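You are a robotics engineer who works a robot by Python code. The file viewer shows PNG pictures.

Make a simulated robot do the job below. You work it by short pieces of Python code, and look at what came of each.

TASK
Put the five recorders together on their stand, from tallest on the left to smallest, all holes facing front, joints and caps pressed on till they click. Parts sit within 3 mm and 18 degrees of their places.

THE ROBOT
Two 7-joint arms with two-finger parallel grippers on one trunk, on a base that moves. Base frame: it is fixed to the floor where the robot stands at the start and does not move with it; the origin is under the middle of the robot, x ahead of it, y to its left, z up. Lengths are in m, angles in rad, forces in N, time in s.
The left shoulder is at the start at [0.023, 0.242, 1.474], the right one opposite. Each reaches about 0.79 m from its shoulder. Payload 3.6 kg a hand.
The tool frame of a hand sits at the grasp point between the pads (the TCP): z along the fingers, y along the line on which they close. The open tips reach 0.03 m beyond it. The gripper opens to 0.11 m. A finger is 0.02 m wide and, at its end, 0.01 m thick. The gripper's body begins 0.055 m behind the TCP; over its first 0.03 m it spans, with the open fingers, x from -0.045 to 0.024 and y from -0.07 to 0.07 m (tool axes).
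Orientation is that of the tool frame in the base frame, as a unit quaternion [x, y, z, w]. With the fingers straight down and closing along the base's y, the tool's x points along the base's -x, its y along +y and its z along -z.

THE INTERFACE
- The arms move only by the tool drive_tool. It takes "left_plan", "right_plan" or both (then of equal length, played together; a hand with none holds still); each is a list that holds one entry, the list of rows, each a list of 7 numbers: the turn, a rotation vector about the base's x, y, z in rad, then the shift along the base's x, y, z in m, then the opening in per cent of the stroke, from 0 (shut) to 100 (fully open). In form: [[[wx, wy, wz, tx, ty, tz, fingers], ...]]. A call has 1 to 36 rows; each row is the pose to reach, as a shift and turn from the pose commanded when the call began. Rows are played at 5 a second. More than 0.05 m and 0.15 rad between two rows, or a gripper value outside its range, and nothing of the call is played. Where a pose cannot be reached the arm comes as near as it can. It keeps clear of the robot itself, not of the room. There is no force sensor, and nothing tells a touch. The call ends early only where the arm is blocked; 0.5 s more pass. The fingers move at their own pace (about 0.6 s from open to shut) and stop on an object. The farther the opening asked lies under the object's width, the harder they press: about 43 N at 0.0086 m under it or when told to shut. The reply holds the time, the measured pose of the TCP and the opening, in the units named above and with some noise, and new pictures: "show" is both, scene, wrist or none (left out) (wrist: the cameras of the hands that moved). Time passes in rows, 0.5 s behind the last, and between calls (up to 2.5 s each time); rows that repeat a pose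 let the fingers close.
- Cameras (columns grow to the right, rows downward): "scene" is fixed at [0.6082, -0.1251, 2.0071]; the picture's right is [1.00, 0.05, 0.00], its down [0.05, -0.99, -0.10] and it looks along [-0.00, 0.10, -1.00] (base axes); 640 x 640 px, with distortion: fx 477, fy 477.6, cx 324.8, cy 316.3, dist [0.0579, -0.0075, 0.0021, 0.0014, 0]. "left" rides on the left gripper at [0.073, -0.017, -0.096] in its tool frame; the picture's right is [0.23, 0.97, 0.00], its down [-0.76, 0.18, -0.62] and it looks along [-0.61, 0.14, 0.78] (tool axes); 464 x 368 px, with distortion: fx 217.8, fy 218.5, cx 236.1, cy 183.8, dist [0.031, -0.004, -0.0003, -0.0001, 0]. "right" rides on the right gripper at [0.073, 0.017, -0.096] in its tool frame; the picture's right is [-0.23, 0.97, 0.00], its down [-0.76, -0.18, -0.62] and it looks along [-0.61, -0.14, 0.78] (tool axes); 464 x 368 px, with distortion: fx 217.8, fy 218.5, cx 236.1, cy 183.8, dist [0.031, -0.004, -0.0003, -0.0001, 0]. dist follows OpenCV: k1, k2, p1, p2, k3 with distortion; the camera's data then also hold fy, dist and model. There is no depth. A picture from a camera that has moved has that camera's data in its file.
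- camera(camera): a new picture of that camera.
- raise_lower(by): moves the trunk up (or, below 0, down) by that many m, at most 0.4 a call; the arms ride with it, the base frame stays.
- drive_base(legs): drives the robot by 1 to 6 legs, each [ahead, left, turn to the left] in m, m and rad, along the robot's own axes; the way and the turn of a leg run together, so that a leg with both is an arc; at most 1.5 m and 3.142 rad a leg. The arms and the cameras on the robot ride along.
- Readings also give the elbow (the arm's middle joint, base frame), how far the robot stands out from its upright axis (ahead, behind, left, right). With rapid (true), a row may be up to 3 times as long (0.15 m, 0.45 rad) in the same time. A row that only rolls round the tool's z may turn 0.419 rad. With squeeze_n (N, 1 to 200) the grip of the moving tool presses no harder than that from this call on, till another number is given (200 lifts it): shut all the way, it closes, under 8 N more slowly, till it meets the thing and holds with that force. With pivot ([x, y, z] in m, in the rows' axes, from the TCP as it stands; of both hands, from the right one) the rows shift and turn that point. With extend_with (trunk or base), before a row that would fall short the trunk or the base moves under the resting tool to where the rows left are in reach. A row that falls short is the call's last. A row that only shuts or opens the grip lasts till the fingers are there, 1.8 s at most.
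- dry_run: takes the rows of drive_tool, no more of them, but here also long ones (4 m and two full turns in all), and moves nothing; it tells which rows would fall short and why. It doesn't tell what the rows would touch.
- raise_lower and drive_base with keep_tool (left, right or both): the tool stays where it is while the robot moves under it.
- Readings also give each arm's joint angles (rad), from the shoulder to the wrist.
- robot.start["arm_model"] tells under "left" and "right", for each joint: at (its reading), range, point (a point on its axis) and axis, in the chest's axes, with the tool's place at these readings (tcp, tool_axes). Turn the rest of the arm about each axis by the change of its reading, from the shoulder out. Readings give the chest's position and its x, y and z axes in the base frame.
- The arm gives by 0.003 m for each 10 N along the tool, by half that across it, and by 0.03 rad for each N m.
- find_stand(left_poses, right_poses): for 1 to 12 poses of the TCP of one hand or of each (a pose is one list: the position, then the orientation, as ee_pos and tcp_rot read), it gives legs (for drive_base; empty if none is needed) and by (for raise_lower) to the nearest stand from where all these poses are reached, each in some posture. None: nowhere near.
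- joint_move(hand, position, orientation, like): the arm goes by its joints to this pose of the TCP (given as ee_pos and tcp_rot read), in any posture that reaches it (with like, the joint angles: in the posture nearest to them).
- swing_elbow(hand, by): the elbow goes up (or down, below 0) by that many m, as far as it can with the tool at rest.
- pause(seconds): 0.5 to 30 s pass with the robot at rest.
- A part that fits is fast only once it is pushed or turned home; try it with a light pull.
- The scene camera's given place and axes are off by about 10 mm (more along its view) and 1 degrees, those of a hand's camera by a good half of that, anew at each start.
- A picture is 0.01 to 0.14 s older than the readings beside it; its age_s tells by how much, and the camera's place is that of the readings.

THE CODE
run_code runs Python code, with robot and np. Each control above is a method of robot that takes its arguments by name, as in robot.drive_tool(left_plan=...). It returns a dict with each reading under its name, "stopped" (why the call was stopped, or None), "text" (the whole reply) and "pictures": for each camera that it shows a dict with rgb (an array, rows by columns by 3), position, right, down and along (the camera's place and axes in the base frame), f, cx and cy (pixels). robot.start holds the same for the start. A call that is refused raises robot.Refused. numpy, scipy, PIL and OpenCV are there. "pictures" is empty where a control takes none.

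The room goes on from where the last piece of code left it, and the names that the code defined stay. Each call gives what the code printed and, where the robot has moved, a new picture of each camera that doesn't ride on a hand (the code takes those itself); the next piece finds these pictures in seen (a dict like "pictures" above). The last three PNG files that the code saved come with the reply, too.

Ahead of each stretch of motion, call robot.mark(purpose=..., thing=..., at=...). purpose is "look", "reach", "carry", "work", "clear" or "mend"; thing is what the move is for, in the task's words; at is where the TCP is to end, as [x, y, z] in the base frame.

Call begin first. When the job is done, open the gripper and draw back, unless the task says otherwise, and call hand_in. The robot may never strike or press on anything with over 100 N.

Request:
begin()

```text
The code runs in /workdir/runs/start0.
time_s: 0.0
left_ee_pos: [0.2229, 0.4105, 1.0433]
left_tcp_rot: [0.0, 1.0, 0.0, 0.001]
left_width: 0.11
left_joint angles: [-0.29, 0.169, 0.482, 2.079, 1.197, -2.388, 0.564]
left_elbow: [-0.0427, 0.3086, 1.1751]
right_ee_pos: [0.3425, -0.5711, 1.081]
right_tcp_rot: [0.0, 1.0, 0.0, 0.001]
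right_width: 0.1102
right_joint angles: [0.18, 1.208, -0.41, 1.368, 1.703, -1.536, 0.4]
right_elbow: [0.0729, -0.5292, 1.3615]
trunk travel left (down, up): [-0.587, 0.176]
robot x, y, heading: [-0.0047, -0.0014, 0.002]
stands out: [0.396, 0.27, 0.48, 0.641]
chest position: [0.0035, 0.0, 1.4747]
chest axes: [[1.0, 0.0, -0.0088], [0.0, 1.0, 0.0001], [0.0088, -0.0001, 1.0]]
at 0 s; pictures: scene
```

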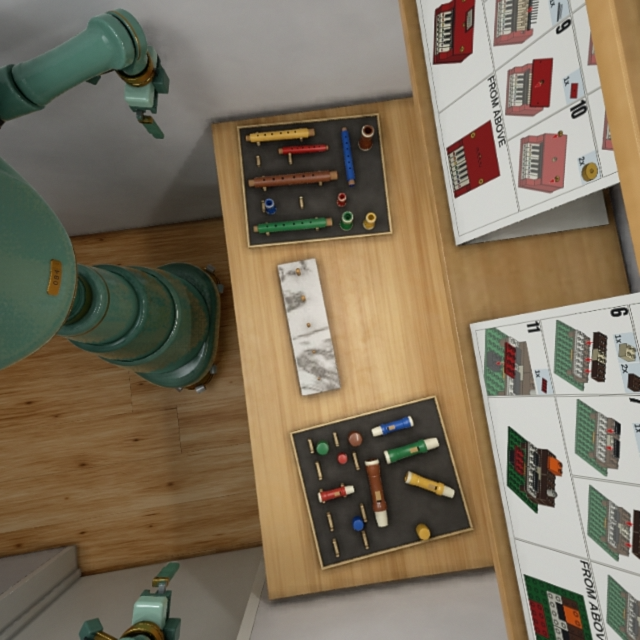

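```python
import cv2, json
from PIL import Image
print(robot.start.keys())
print(robot.start['text'])
print(robot.start['arm_model'])
r=robot.camera(camera='scene')
p=r['pictures']['scene']
print({k:v for k,v in p.items() if k!='rgb'})
im=p['rgb']
def crop(im,x0,y0,x1,y1,s,name):
    c=cv2.resize(np.ascontiguousarray(im[y0:y1,x0:x1]),None,fx=s,fy=s,interpolation=cv2.INTER_CUBIC)
    Image.fromarray(c).save(name)
crop(im,225,100,405,260,6,'a.png')
crop(im,280,385,480,580,5,'b.png')
crop(im,255,245,365,405,6,'c.png')
```

```text
dict_keys(['stopped', 'text', 'time_s', 'left_ee_pos', 'left_tcp_rot', 'left_width', 'left_joint angles', 'left_elbow', 'right_ee_pos', 'right_tcp_rot', 'right_width', 'right_joint angles', 'right_elbow', 'trunk travel left (down, up)', 'robot x, y, heading', 'stands out', 'chest position', 'chest axes', 'pictures', 'arm_model'])
time_s: 0.0
left_ee_pos: [0.2229, 0.4105, 1.0433]
left_tcp_rot: [0.0, 1.0, 0.0, 0.001]
left_width: 0.11
left_joint angles: [-0.29, 0.169, 0.482, 2.079, 1.197, -2.388, 0.564]
left_elbow: [-0.0427, 0.3086, 1.1751]
right_ee_pos: [0.3425, -0.5711, 1.081]
right_tcp_rot: [0.0, 1.0, 0.0, 0.001]
right_width: 0.1102
right_joint angles: [0.18, 1.208, -0.41, 1.368, 1.703, -1.536, 0.4]
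right_elbow: [0.0729, -0.5292, 1.3615]
trunk travel left (down, up): [-0.587, 0.176]
robot x, y, heading: [-0.0047, -0.0014, 0.002]
stands out: [0.396, 0.27, 0.48, 0.641]
chest position: [0.0035, 0.0, 1.4747]
chest axes: [[1.0, 0.0, -0.0088], [0.0, 1.0, 0.0001], [0.0088, -0.0001, 1.0]]
{'left': {'at': [-0.2892, 0.17017, 0.48171, 2.07834, 1.19817, -2.38778, 0.56339], 'range': [[-1.15192, 2.96706], [-0.40143, 2.56563], [-2.56563, 2.56563], [0.03491, 2.51327], [-2.86234, 2.86234], [-2.86234, 2.86234], [-3.00197, 3.00197]], 'point': [[0.0197, 0.1738, 0.0002], [0.0197, 0.2419, 0.0002], [-0.0066, 0.2577, -0.0882], [-0.0425, 0.308, -0.2997], [0.0455, 0.348, -0.2983], [0.2215, 0.41, -0.2387], [0.2219, 0.41, -0.2937]], 'axis': [[0.0, -1.0, 0.0001], [0.9585, 0.0, -0.285], [0.2809, -0.1692, 0.9447], [0.4013, -0.8734, -0.2758], [-0.8984, -0.3168, -0.3041], [-0.4666, -0.7321, 0.4963], [-0.0085, 0.0001, 1.0]], 'slides': [False, False, False, False, False, False, False], 'tcp': [0.2231, 0.41, -0.4287], 'tool_axes': [[-1.0, -0.0001, -0.0085], [-0.0001, 1.0, -0.0001], [0.0085, -0.0001, -1.0]]}, 'right': {'at': [0.17977, 1.20812, -0.4098, 1.36921, 1.70292, -1.53554, 0.39933], 'range': [[-1.15192, 2.96706], [-0.40143, 2.56563], [-2.56563, 2.56563], [0.03491, 2.51327], [-2.86234, 2.86234], [-2.86234, 2.86234], [-3.00197, 3.00197]], 'point': [[0.0197, -0.1735, 0.0003], [0.0197, -0.2415, 0.0003], [0.0257, -0.3291, -0.0324], [0.0678, -0.5291, -0.1145], [0.1526, -0.5612, -0.148], [0.341, -0.5707, -0.2005], [0.3415, -0.5707, -0.2555]], 'axis': [[0.0, -1.0, 0.0001], [-0.9839, 0.0, -0.179], [0.0635, -0.935, -0.3489], [0.2385, -0.3253, 0.915], [0.9621, -0.0488, -0.2681], [0.3409, -0.7979, -0.4971], [0.0087, -0.0001, -1.0]], 'slides': [False, False, False, False, False, False, False], 'tcp': [0.3427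, -0.5707, -0.3905], 'tool_axes': [[-1.0, 0.0002, -0.0087], [0.0002, 1.0, -0.0001], [0.0087, -0.0001, -1.0]]}}
{'position': array([ 0.6082, -0.1251,  2.0071]), 'right': array([0.9989, 0.0461, 0.    ]), 'down': array([ 0.0458, -0.9942, -0.0968]), 'along': array([-0.0045,  0.0967, -0.9953]), 'f': 477.0, 'cx': 324.8, 'cy': 316.3, 'fy': 477.6, 'dist': array([ 0.0579, -0.0075,  0.0021,  0.0014,  0.    ]), 'model': 'radial', 'age_s': 0.115}
at 0 s; pictures: a.png, b.png, c.png
```

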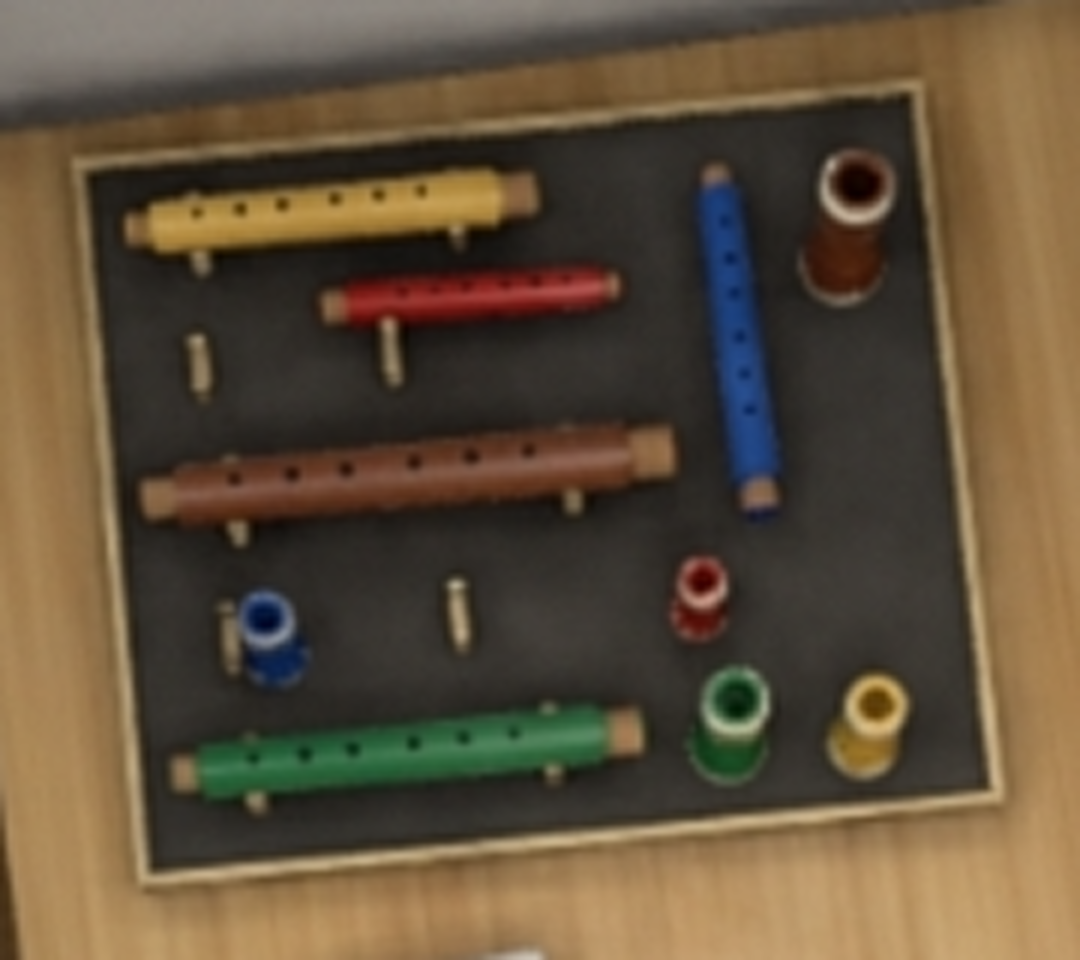

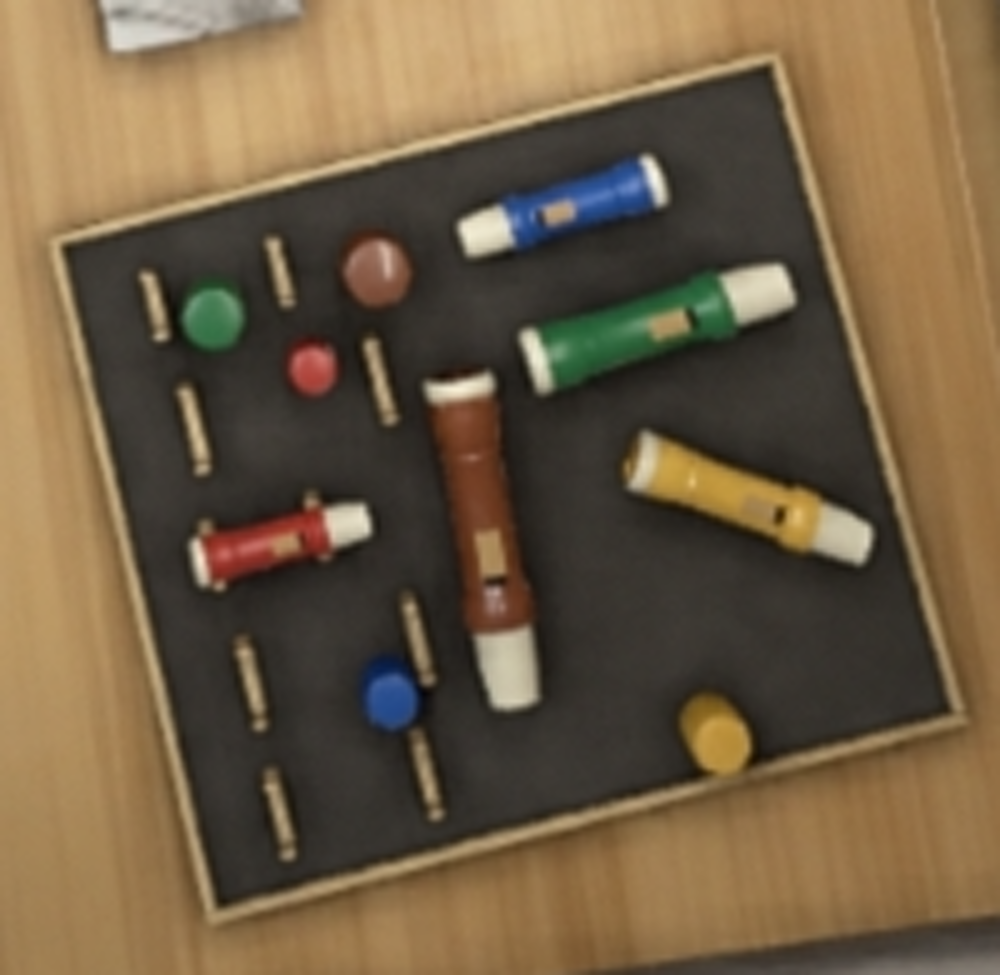

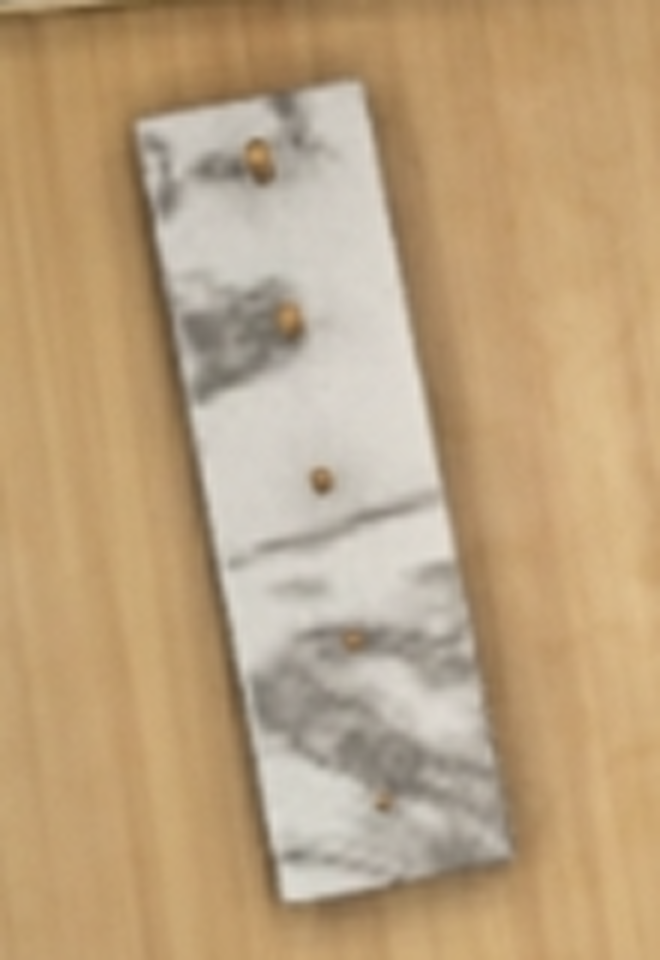

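```python
P0={}
for c in ['left','right']:
    r=robot.camera(camera=c); P0[c]=r['pictures'][c]
    print({k:v for k,v in P0[c].items() if k!='rgb'})
    crop(P0[c]['rgb'],0,0,464,368,2,c+'.png')
fr=[robot.camera(camera='scene')['pictures']['scene']['rgb'].astype(float) for i in range(12)]
S0=np.mean(fr,0)
print(np.std(fr,0).mean(), r['time_s'])
SC=dict(p); SC['rgb']=S0.astype(np.uint8)
crop(SC['rgb'],0,0,640,640,2,'s.png')
```

```text
{'position': array([0.1499, 0.3918, 1.138 ]), 'right': array([-2.279e-01,  9.737e-01,  9.000e-04]), 'down': array([0.7614, 0.1776, 0.6236]), 'along': array([ 0.6069,  0.1428, -0.7818]), 'f': 217.8, 'cx': 236.1, 'cy': 183.8, 'fy': 218.5, 'dist': array([ 0.031 , -0.004 , -0.0003, -0.0001,  0.    ]), 'model': 'radial', 'age_s': 0.129}
{'position': array([ 0.2684, -0.5532,  1.1774]), 'right': array([ 2.275e-01,  9.738e-01, -7.000e-04]), 'down': array([ 0.7617, -0.1775,  0.6231]), 'along': array([ 0.6066, -0.1423, -0.7821]), 'f': 217.8, 'cx': 236.1, 'cy': 183.8, 'fy': 218.5, 'dist': array([ 0.031 , -0.004 , -0.0003, -0.0001,  0.    ]), 'model': 'radial', 'age_s': 0.105}
Traceback (most recent call last):
  File "code2", line 9, in <module>
    print(np.std(fr,0).mean(), r['time_s'])
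                               ~^^^^^^^^^^
KeyError: 'time_s'
at 0 s; pictures: left.png, right.png
```

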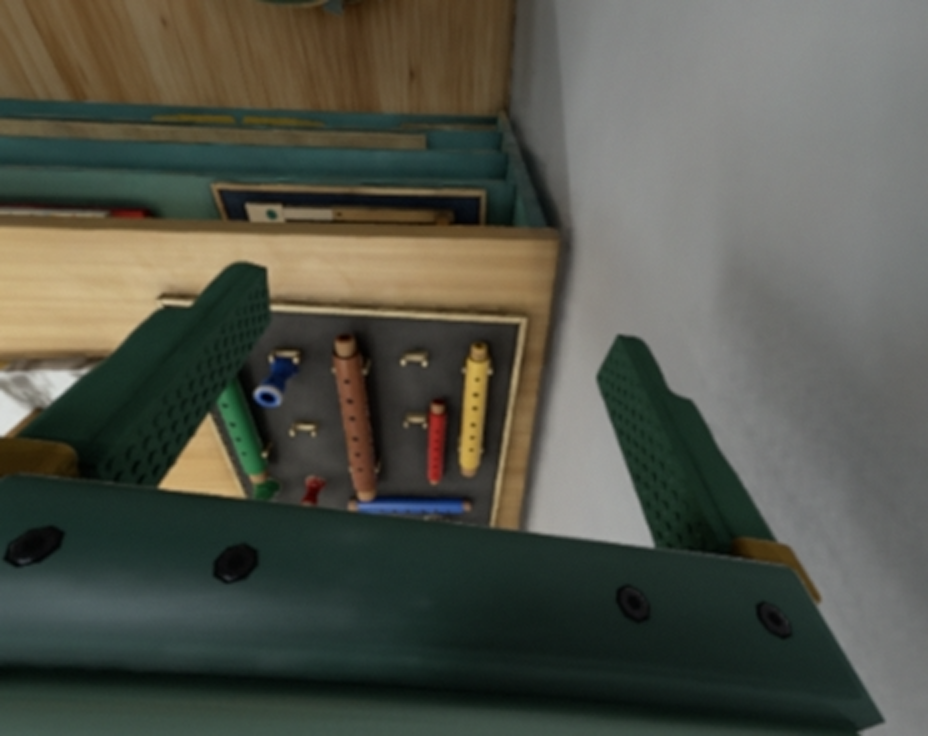

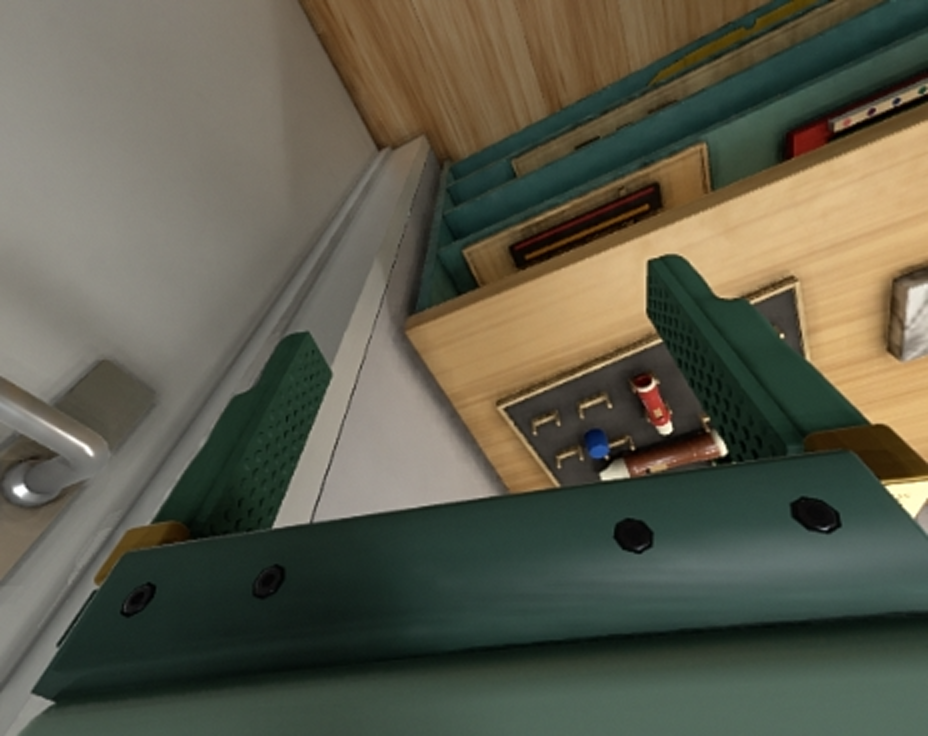

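```python
from scipy.spatial.transform import Rotation as Ro
np.set_printoptions(precision=4,suppress=True,linewidth=160)
fr=[robot.camera(camera='scene')['pictures']['scene']['rgb'].astype(float) for i in range(16)]
S0=np.mean(fr,0)
print(np.std(fr,0).mean())
SC=dict(p); SC['rgb']=S0.astype(np.uint8)
def Kof(p): return np.array([[p['f'],0,p['cx']],[0,p['fy'],p['cy']],[0,0,1.]])
def Rof(p):
    M=np.array([p['right'],p['down'],p['along']],float)
    u,s,vt=np.linalg.svd(M); return u@vt
def proj(p,X):
    X=np.atleast_2d(np.array(X,float))
    Xc=(X-p['position'])@Rof(p).T
    uv,_=cv2.projectPoints(Xc.reshape(-1,1,3),np.zeros(3),np.zeros(3),Kof(p),np.array(p['dist'],float))
    return uv.reshape(-1,2)
def ray(p,uv):
    n=cv2.undistortPoints(np.array(uv,float).reshape(-1,1,2),Kof(p),np.array(p['dist'],float)).reshape(-1,2)
    d=np.c_[n,np.ones(len(n))]@Rof(p)
    d/=np.linalg.norm(d,axis=1)[:,None]
    return d
def onz(p,uv,z):
    d=ray(p,uv); t=(z-p['position'][2])/d[:,2]
    return p['position']+d*t[:,None]
def tri(obs):
    A=np.zeros((3,3));b=np.zeros(3)
    for p,uv in obs:
        d=ray(p,uv)[0]; M=np.eye(3)-np.outer(d,d); A+=M;b+=M@p['position']
    X=np.linalg.solve(A,b)
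    return X,[np.round(proj(p,X)[0]-np.array(uv),1) for p,uv in obs]
def view(im,x0,y0,x1,y1,s,name,grid=10,pts=None,gamma=1.0):
    c=cv2.resize(np.ascontiguousarray(im[y0:y1,x0:x1]),None,fx=s,fy=s,interpolation=cv2.INTER_CUBIC)
    if gamma!=1.0: c=(255*(np.clip(c,0,255)/255.)**gamma)
    c=np.ascontiguousarray(np.clip(c,0,255).astype(np.uint8))
    if grid:
        for x in range(int(np.ceil(x0/grid))*grid,x1,grid):
            X=int((x-x0+.5)*s); cv2.line(c,(X,0),(X,8),(0,255,255),1); 
            if s*grid>=30 or (x//grid)%2==0: cv2.putText(c,str(x),(X-12,20),0,0.38,(0,255,255),1)
        for y in range(int(np.ceil(y0/grid))*grid,y1,grid):
            Y=int((y-y0+.5)*s); cv2.line(c,(0,Y),(8,Y),(0,255,255),1); cv2.putText(c,str(y),(10,Y+4),0,0.38,(0,255,255),1)
    if pts is not None:
        for q in np.atleast_2d(pts):
            if np.all(np.abs(q)<1e4): cv2.circle(c,(int((q[0]-x0+.5)*s),int((q[1]-y0+.5)*s)),1,(255,0,255),-1)
    if name: Image.fromarray(c).save(name)
    return c
for c in ['left','right']:
    P0[c]['rgb']=np.mean([robot.camera(camera=c)['pictures'][c]['rgb'].astype(float) for i in range(8)],0).astype(np.uint8)
view(P0['left']['rgb'],70,100,290,275,5,'a.png')
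view(P0['right']['rgb'],190,110,464,260,4,'b.png')
view(SC['rgb'],200,90,410,270,5,'c.png')
```

```text
0.7290028385528551
at 0 s; pictures: a.png, b.png, c.png
```

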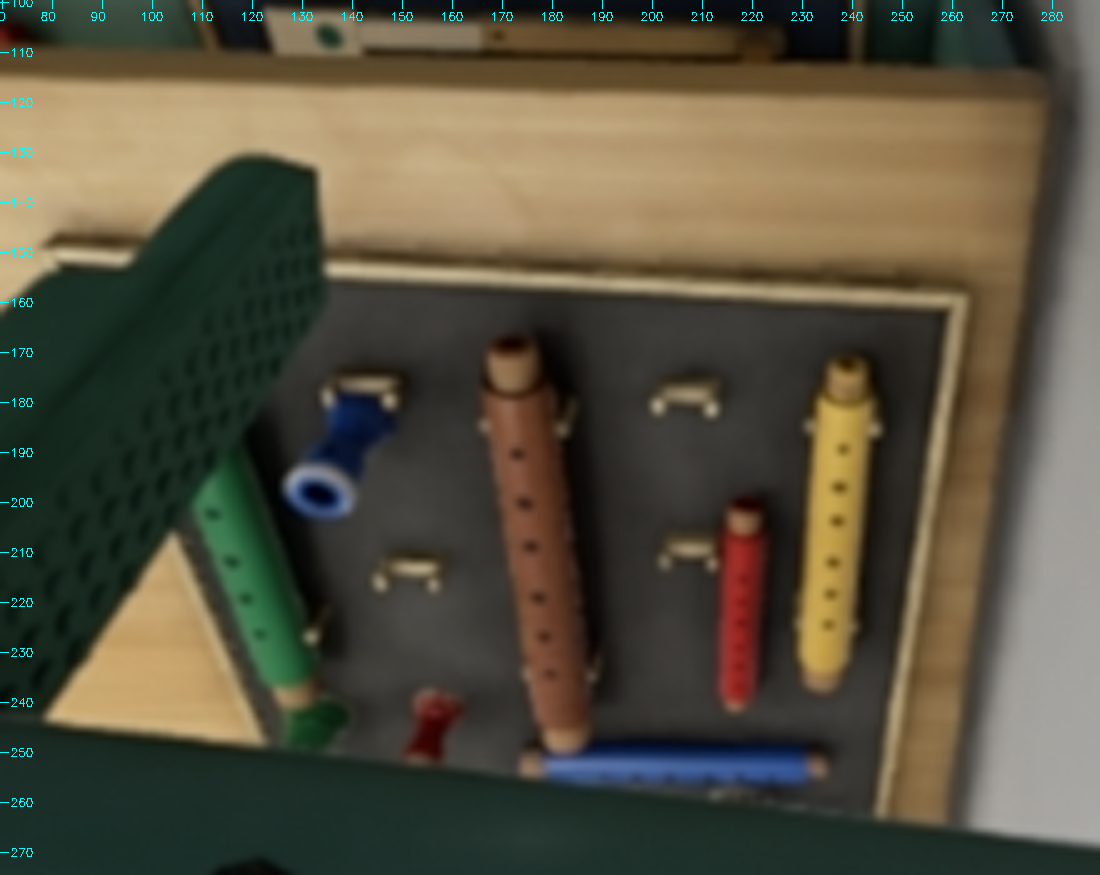

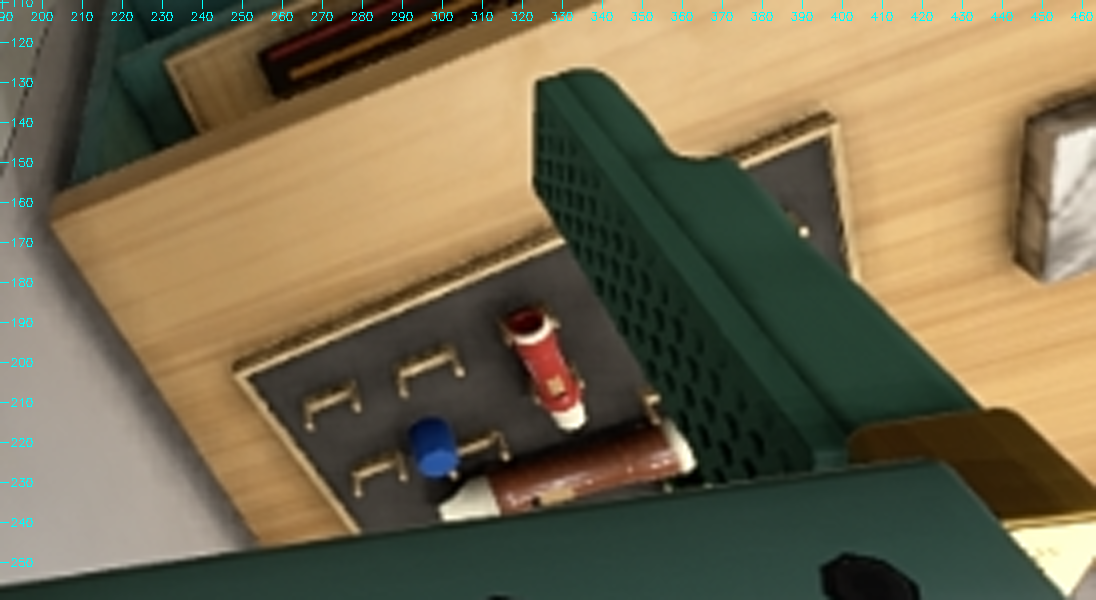

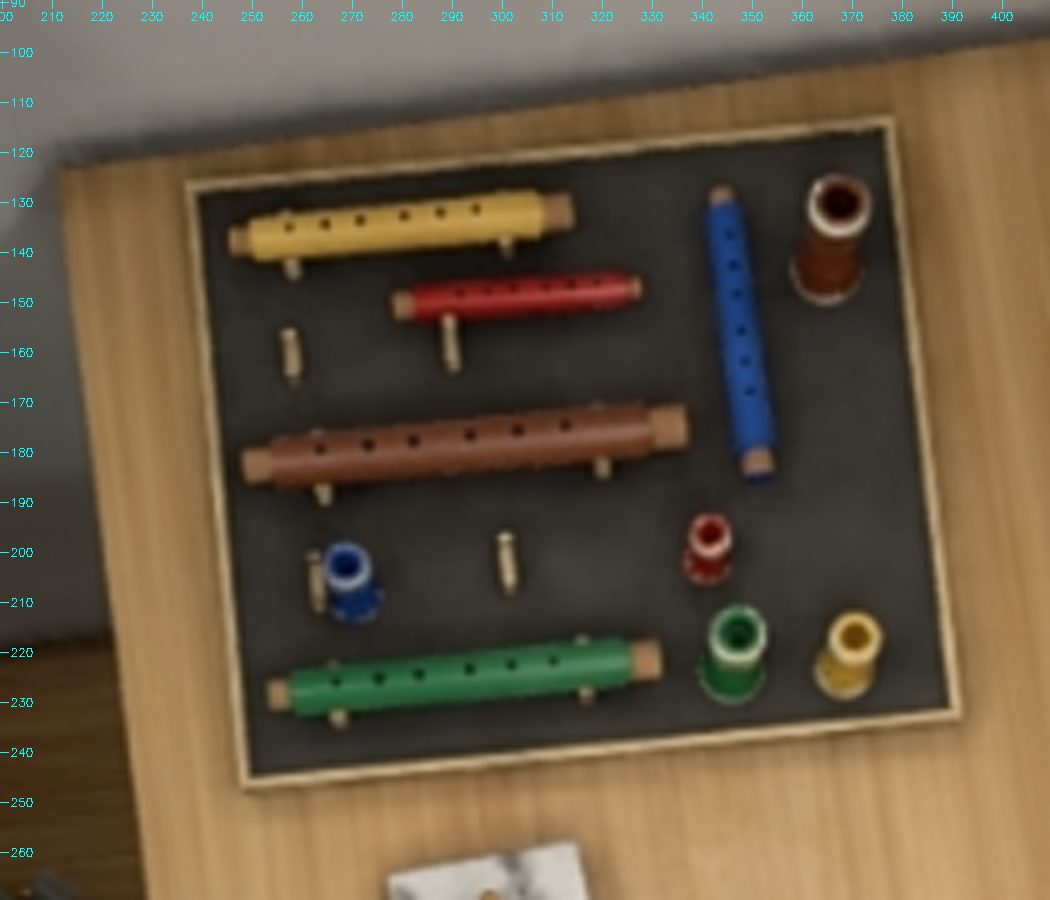

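```python
L=P0['left'];R=P0['right']
obs={'tabL':[(L,(279.5,119)),(SC,(211,123.5))],
'trayL1':[(L,(263,158.5)),(SC,(237,126))],
'trayL2':[(L,(79,150)),(SC,(248,247.5))],
'bluefoot':[(L,(133.5,198)),(SC,(268.8,202.3))],
'tabR':[(R,(202.5,165)),(SC,(268.5,598))],
'trayR1':[(R,(248,202.5)),(SC,(322,569))],
'trayR2':[(R,(398,139.5)),(SC,(290,432))],
'st1':[(R,(451,137.5)),(SC,(301.5,395.5))],
'st2':[(R,(450.5,180)),(SC,(340.5,388))],
'bluecap':[(R,(298.3,225)),(SC,(358.4,525.5))],
}
for i,(a,b) in enumerate(zip([(173,190.3), (174.6,200), (175.8,208.8), (177.3,219), (178.5,227), (179.6,234.3)],[(263.7,179.3), (273.2,178.4), (282.2,177.7), (293.5,176.5), (303,175.6), (312.6,174.6)])): obs['br%d'%i]=[(L,a),(SC,b)]
for i,(a,b) in enumerate(zip([(238.3,189.3), (237.5,197), (237,203.7), (236.3,212), (235.8,218.3), (235.3,224.5)],[(257.4,135), (264.6,134.3), (271.6,133.6), (280.5,132.7), (287.7,132), (294.7,131.3)])): obs['ye%d'%i]=[(L,a),(SC,b)]
for k,o in obs.items(): print(k,*tri(o))
view(SC['rgb'],280,385,490,585,5,'a.png')
view(SC['rgb'],255,245,365,405,6,'b.png')
view(SC['rgb'],0,0,640,640,2,'c.png',grid=50)
```

```text
tabL [0.2753 0.4971 0.7778] [array([-0.2, -0.2]), array([ 0.1, -0.2])]
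trayL1 [0.348  0.4882 0.7919] [array([-0.8, -0.6]), array([ 0.2, -0.7])]
trayL2 [0.3999 0.1649 0.7974] [array([-2.6, -2.1]), array([ 1.4, -1.3])]
bluefoot [0.451  0.2701 0.8432] [array([-1.2, -1. ]), array([ 0.6, -0.9])]
tabR [ 0.4998 -0.6803  0.7956] [array([-0.2,  0.1]), array([-0. , -0.2])]
trayR1 [ 0.6231 -0.6085  0.8005] [array([-0.5,  0.3]), array([-0.1, -0.7])]
trayR2 [ 0.5296 -0.2989  0.7963] [array([-0.1,  0.1]), array([-0., -0.])]
st1 [ 0.551  -0.207   0.7954] [array([-1.7,  1.4]), array([-1. , -0.8])]
st2 [ 0.6484 -0.1838  0.808 ] [array([-1. ,  0.7]), array([-0.6, -0.6])]
bluecap [ 0.7042 -0.5003  0.8224] [array([-0.5,  0.4]), array([-0.2, -0.7])]
br0 [0.4321 0.3352 0.8261] [array([-1.1, -0.9]), array([ 0.5, -0.9])]
br1 [0.4562 0.3392 0.826 ] [array([-1.2, -1. ]), array([ 0.5, -1.1])]
br2 [0.4792 0.3425 0.8263] [array([-1.4, -1.1]), array([ 0.6, -1.3])]
br3 [0.5079 0.3472 0.8268] [array([-1.5, -1.1]), array([ 0.6, -1.4])]
br4 [0.532  0.351  0.8271] [array([-1.6, -1.2]), array([ 0.6, -1.6])]
br5 [0.5563 0.355  0.827 ] [array([-1.6, -1.2]), array([ 0.6, -1.7])]
ye0 [0.4079 0.4544 0.8192] [array([-1.2, -0.9]), array([ 0.3, -1.1])]
ye1 [0.4264 0.4571 0.8201] [array([-1.3, -0.9]), array([ 0.3, -1.2])]
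ye2 [0.4443 0.4601 0.8199] [array([-1.3, -1. ]), array([ 0.3, -1.3])]
ye3 [0.4671 0.4638 0.8202] [array([-1.4, -1. ]), array([ 0.3, -1.4])]
ye4 [0.4856 0.4668 0.8203] [array([-1.5, -1. ]), array([ 0.3, -1.6])]
ye5 [0.5036 0.4695 0.8213] [array([-1.6, -1.1]), array([ 0.3, -1.7])]
at 0 s; pictures: a.png, b.png, c.png
```

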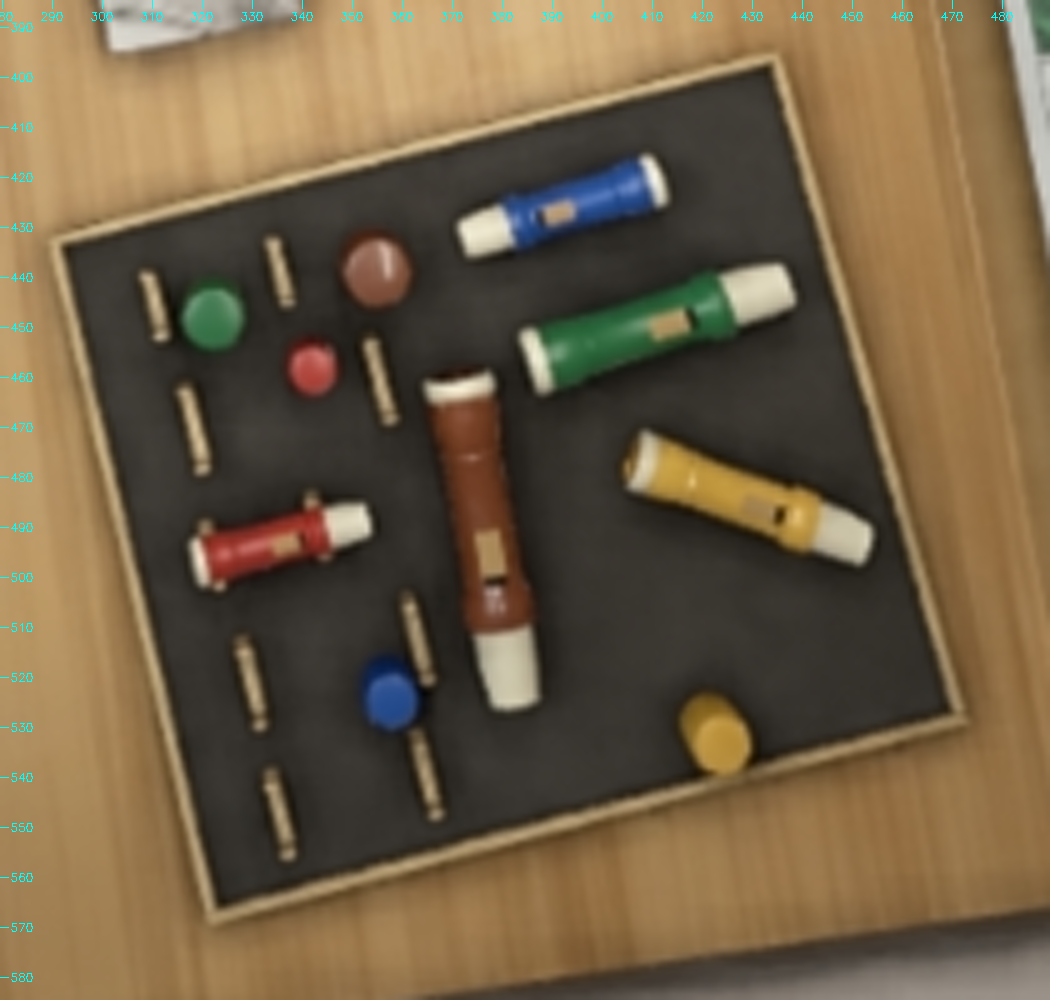

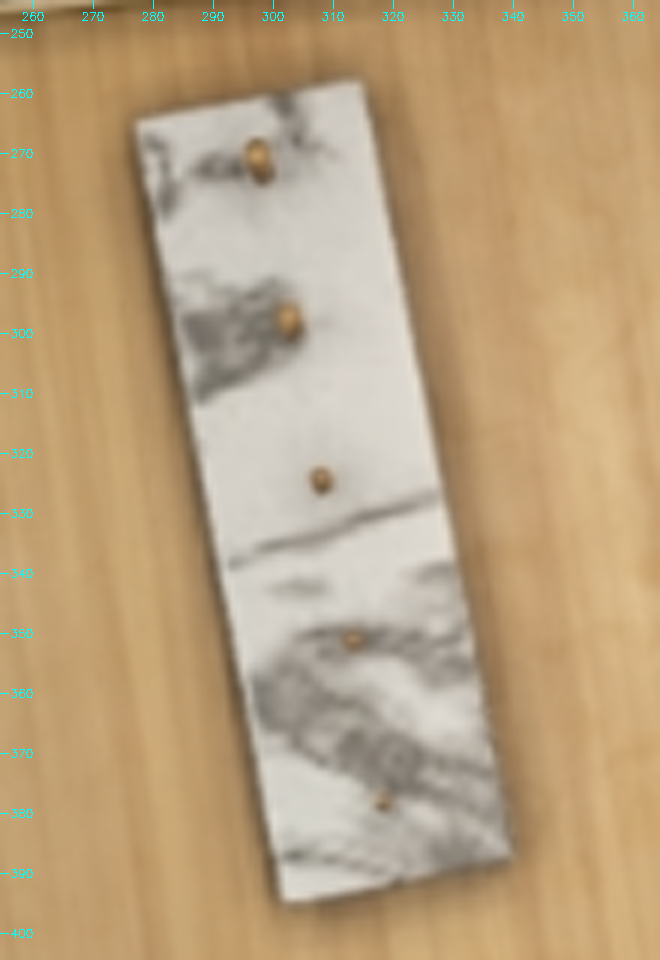

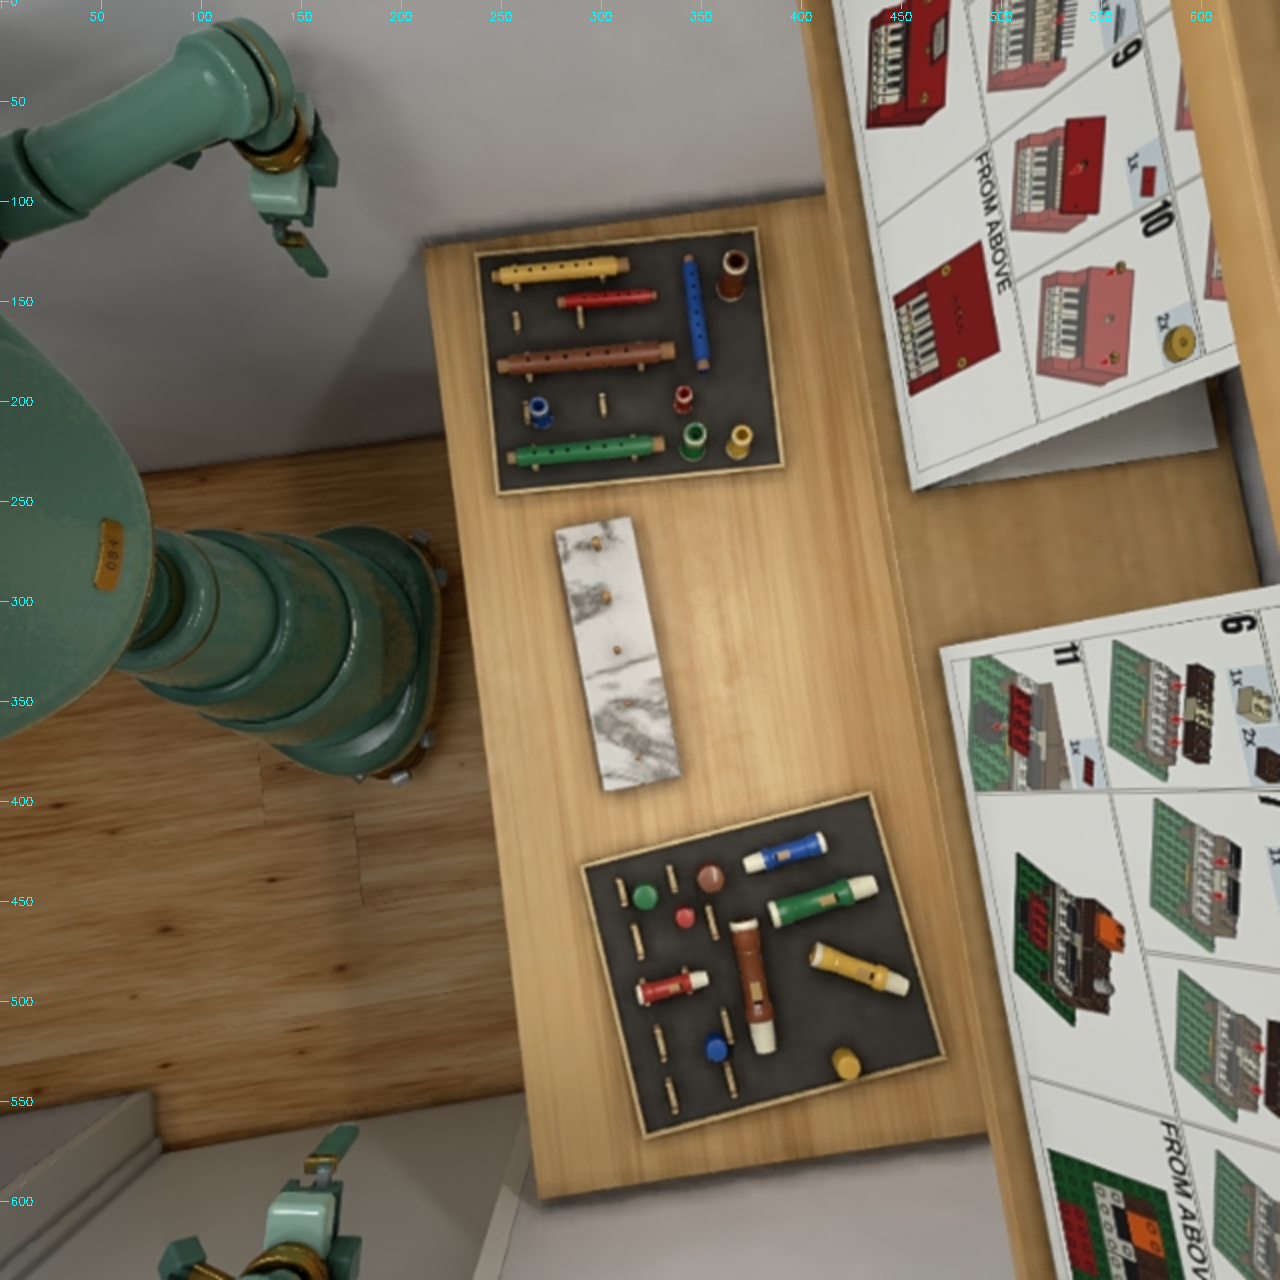

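```python
view(SC['rgb'],370,0,640,340,3,'a.png',grid=20,gamma=0.8)
view(SC['rgb'],400,300,640,640,3,'b.png',grid=20,gamma=0.8)
a=view(SC['rgb'],350,118,385,155,14,None,gamma=0.55)
b=view(SC['rgb'],333,188,382,234,12,None,gamma=0.55)
c=view(P0['left']['rgb'],120,168,156,208,12,None,gamma=0.55)
def hcat(l):
    H=max(x.shape[0] for x in l)
    return np.hstack([np.pad(x,((0,H-x.shape[0]),(0,4),(0,0))) for x in l])
Image.fromarray(hcat([a,b,c])).save('c.png')
for n,uv,z in [('peg',[(297.5,271),(302.7,297.7),(308,324.4),(313.2,351),(318.3,378)],0.825),('feet',[(367.3,130),(347.2,216),(370.6,216.8),(268.8,202.3),(341.6,196.5)],0.85),('heads',[(374,480),(410,450),(428,484),(392,426),(335,494)],0.81),('caps',[(355,438.5),(322,448),(423.5,533),(358,524),(342,458)],0.83),('trayR',[(290,432),(435,396),(473,529),(322,569)],0.797)]:
    print(n);print(onz(SC,uv,z))
print(robot.find_stand(right_poses=[[0.89,-0.41,0.81,0,1,0,0]])['text'])
print(robot.find_stand(left_poses=[[0.69,0.49,0.84,0,1,0,0]])['text'])
print(robot.dry_run(right_plan=[[[0,0,0,0.547,0.16,-0.27,100]]])['text'])
```

```text
peg
[[ 0.5291  0.1007  0.825 ]
 [ 0.5455  0.0338  0.825 ]
 [ 0.5621 -0.0324  0.825 ]
 [ 0.5782 -0.0975  0.825 ]
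 [ 0.5939 -0.1628  0.825 ]]
feet
[[0.6878 0.462  0.85  ]
 [0.647  0.2397 0.85  ]
 [0.705  0.2402 0.85  ]
 [0.4506 0.2654 0.85  ]
 [0.6309 0.2886 0.85  ]]
heads
[[ 0.7398 -0.4     0.81  ]
 [ 0.825  -0.3255  0.81  ]
 [ 0.8698 -0.4023  0.81  ]
 [ 0.7798 -0.2708  0.81  ]
 [ 0.647  -0.4369  0.81  ]]
caps
[[ 0.689  -0.3021  0.83  ]
 [ 0.6107 -0.328   0.83  ]
 [ 0.8565 -0.5076  0.83  ]
 [ 0.7031 -0.496   0.83  ]
 [ 0.6596 -0.3488  0.83  ]]
trayR
[[ 0.5297 -0.2989  0.797 ]
 [ 0.8863 -0.1939  0.797 ]
 [ 0.9813 -0.5023  0.797 ]
 [ 0.6235 -0.6114  0.797 ]]
legs: [[0.15, -0.225, 0.0], [0.0, 0.0, 0.524]]
by: -0.5
legs: [[0.075, 0.15, 0.0]]
by: -0.5
right hand would fall short: row 1 (row 1: the arm is stretched; short by 0.475 m and 0.0 rad; no clear posture reaches the last pose from here; it does with the base 0.45 m ahead and 0.0 to the left and the trunk moved by -0.15; with extend_with the robot looks for a place from which the rows are in reach)
at 0 s; pictures: scene, a.png, b.png, c.png
```

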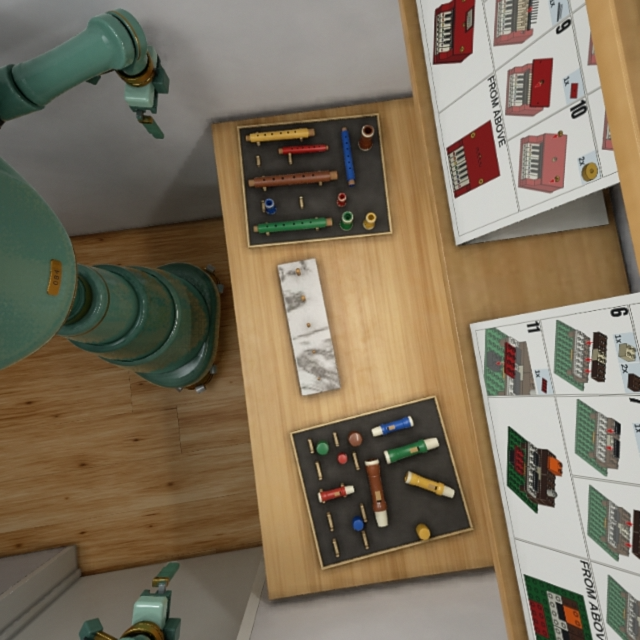

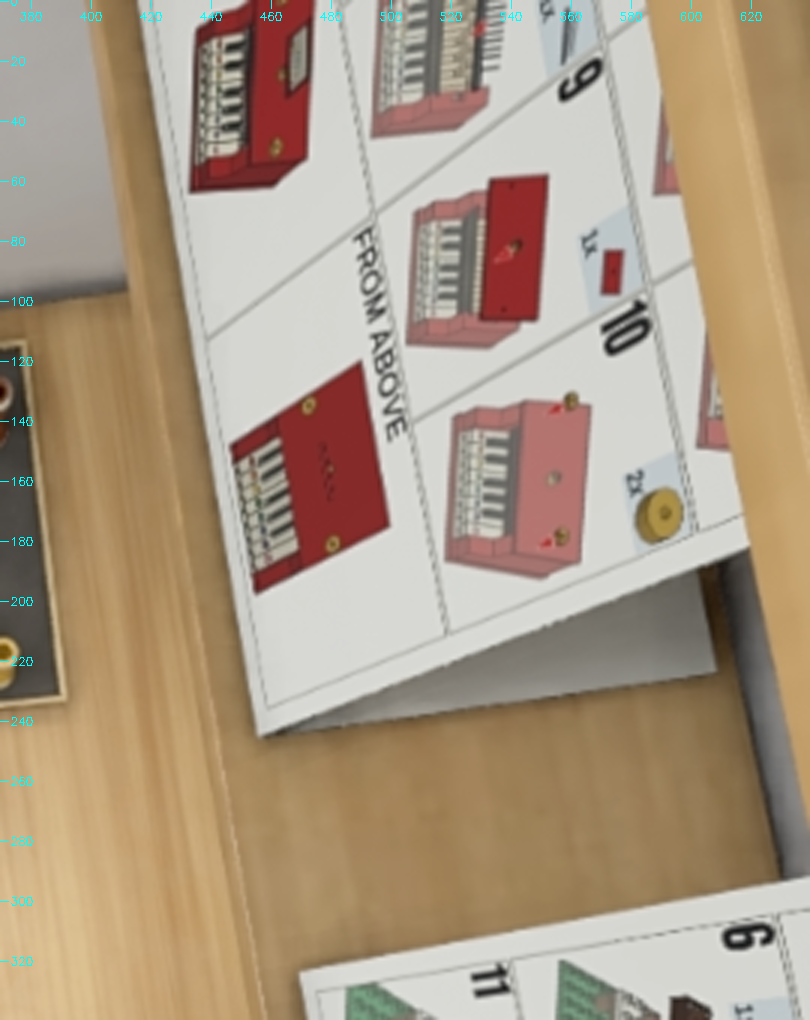

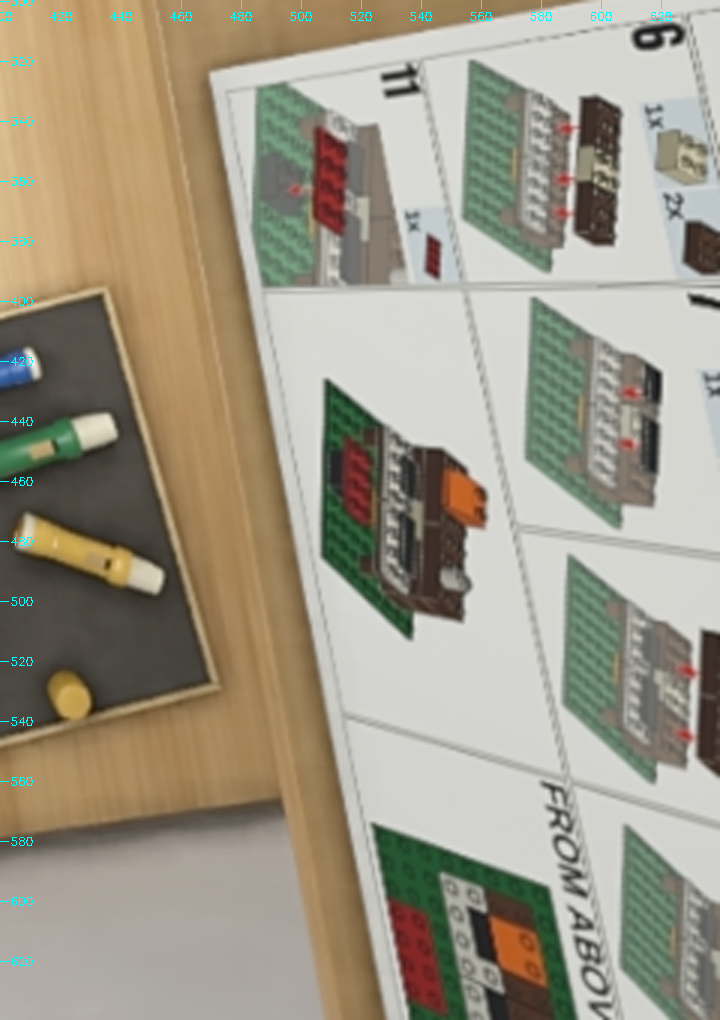

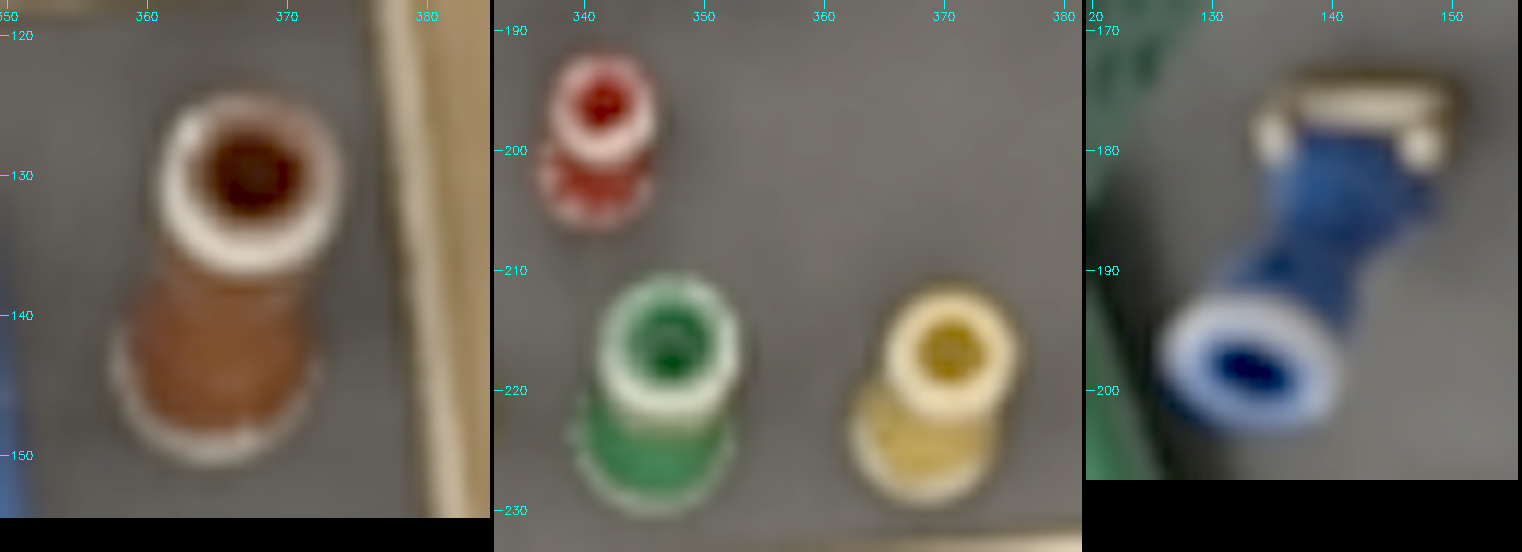

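```python
import time
t0=time.time()
rs=[robot.camera(camera='left') for i in range(8)]
print(time.time()-t0, rs[0].keys(), rs[0]['text'])
print(np.array([r['pictures']['left']['position'] for r in rs]))
print(np.array([r['pictures']['left']['along'] for r in rs]))
AM=robot.start['arm_model']
def rotv(a,t):
    K=np.array([[0,-a[2],a[1]],[a[2],0,-a[0]],[-a[1],a[0],0]])
    return np.eye(3)+np.sin(t)*K+(1-np.cos(t))*K@K
MD={}
for h in AM:
    m=AM[h]; ax=np.array(m['axis']); ax/=np.linalg.norm(ax,axis=1)[:,None]
    u,s,vt=np.linalg.svd(np.array(m['tool_axes']).T)
    MD[h]=dict(at=np.array(m['at']),ax=ax,pt=np.array(m['point']),tcp=np.array(m['tcp']),R=u@vt,rng=np.array(m['range']))
def fk(h,q):
    m=MD[h];Rr=np.eye(3);t=np.zeros(3);P=[];A=[]
    for i in range(7):
        P.append(Rr@m['pt'][i]+t);A.append(Rr@m['ax'][i])
        Ri=rotv(m['ax'][i],q[i]-m['at'][i]); t=t+Rr@(m['pt'][i]-Ri@m['pt'][i]); Rr=Rr@Ri
    return Rr@m['tcp']+t,Rr@m['R'],np.array(P),np.array(A)
for h in ['left','right']:
    print(h); 
    for x in fk(h,np.zeros(7)): print(x)
# probe the reach with fingers down at several heights
for x in [0.5,0.6,0.7,0.75,0.8]:
    print(x,robot.find_stand(left_poses=[[x,0.24,0.83,0,1,0,0]])['text'].replace('\n',' '))
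```

```text
4.036503791809082 dict_keys(['stopped', 'text', 'taken', 'pictures']) taken
[[0.1499 0.3918 1.138 ]
 [0.1499 0.3918 1.138 ]
 [0.1499 0.3918 1.138 ]
 [0.1499 0.3918 1.138 ]
 [0.1499 0.3918 1.138 ]
 [0.1499 0.3918 1.138 ]
 [0.1499 0.3918 1.138 ]
 [0.1499 0.3918 1.138 ]]
[[ 0.6069  0.1428 -0.7818]
 [ 0.6069  0.1428 -0.7818]
 [ 0.6069  0.1428 -0.7818]
 [ 0.6069  0.1428 -0.7818]
 [ 0.6069  0.1428 -0.7818]
 [ 0.6069  0.1428 -0.7818]
 [ 0.6069  0.1428 -0.7818]
 [ 0.6069  0.1428 -0.7818]]
left
[ 0.0198  0.2417 -0.7898]
[[-1.      0.0001  0.0002]
 [ 0.0001  1.     -0.0001]
 [-0.0002 -0.0001 -1.    ]]
[[ 0.0197  0.1738  0.0002]
 [ 0.0197  0.2419  0.0002]
 [ 0.0197  0.2419 -0.0934]
 [ 0.0489  0.2418 -0.3118]
 [ 0.0198  0.2418 -0.4039]
 [ 0.0198  0.2418 -0.5998]
 [ 0.0197  0.2417 -0.6548]]
[[ 0.     -1.      0.0001]
 [ 1.      0.      0.0002]
 [-0.0002  0.0002  1.    ]
 [ 0.     -1.      0.0001]
 [-0.0002  0.0001  1.    ]
 [-0.0001 -0.8659  0.5003]
 [-0.0002  0.0001  1.    ]]
right
[ 0.0198 -0.2415 -0.7897]
[[-1.     -0.0001  0.    ]
 [-0.0001  1.     -0.    ]
 [-0.     -0.     -1.    ]]
[[ 0.0197 -0.1735  0.0003]
 [ 0.0197 -0.2415  0.0003]
 [ 0.0198 -0.2415 -0.0934]
 [ 0.049  -0.2415 -0.3117]
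 [ 0.0197 -0.2415 -0.4039]
 [ 0.0198 -0.2415 -0.5997]
 [ 0.0198 -0.2415 -0.6547]]
[[ 0.     -1.      0.0001]
 [-1.      0.     -0.0002]
 [ 0.0002 -0.0002 -1.    ]
 [-0.     -1.      0.0001]
 [ 0.0002 -0.0001 -1.    ]
 [ 0.0002 -0.866  -0.5001]
 [ 0.     -0.     -1.    ]]
0.5 legs: [] by: -0.3
0.6 legs: [[0.075, 0.0, 0.0]] by: -0.3
0.7 legs: [[0.075, 0.0, 0.0]] by: -0.5
0.75 legs: [[0.075, 0.0, 0.0], [0.0, 0.0, -0.262]] by: -0.5
0.8 legs: [[0.075, 0.0, 0.0], [0.0, 0.0, -0.524]] by: -0.5
at 0 s; pictures: scene
```

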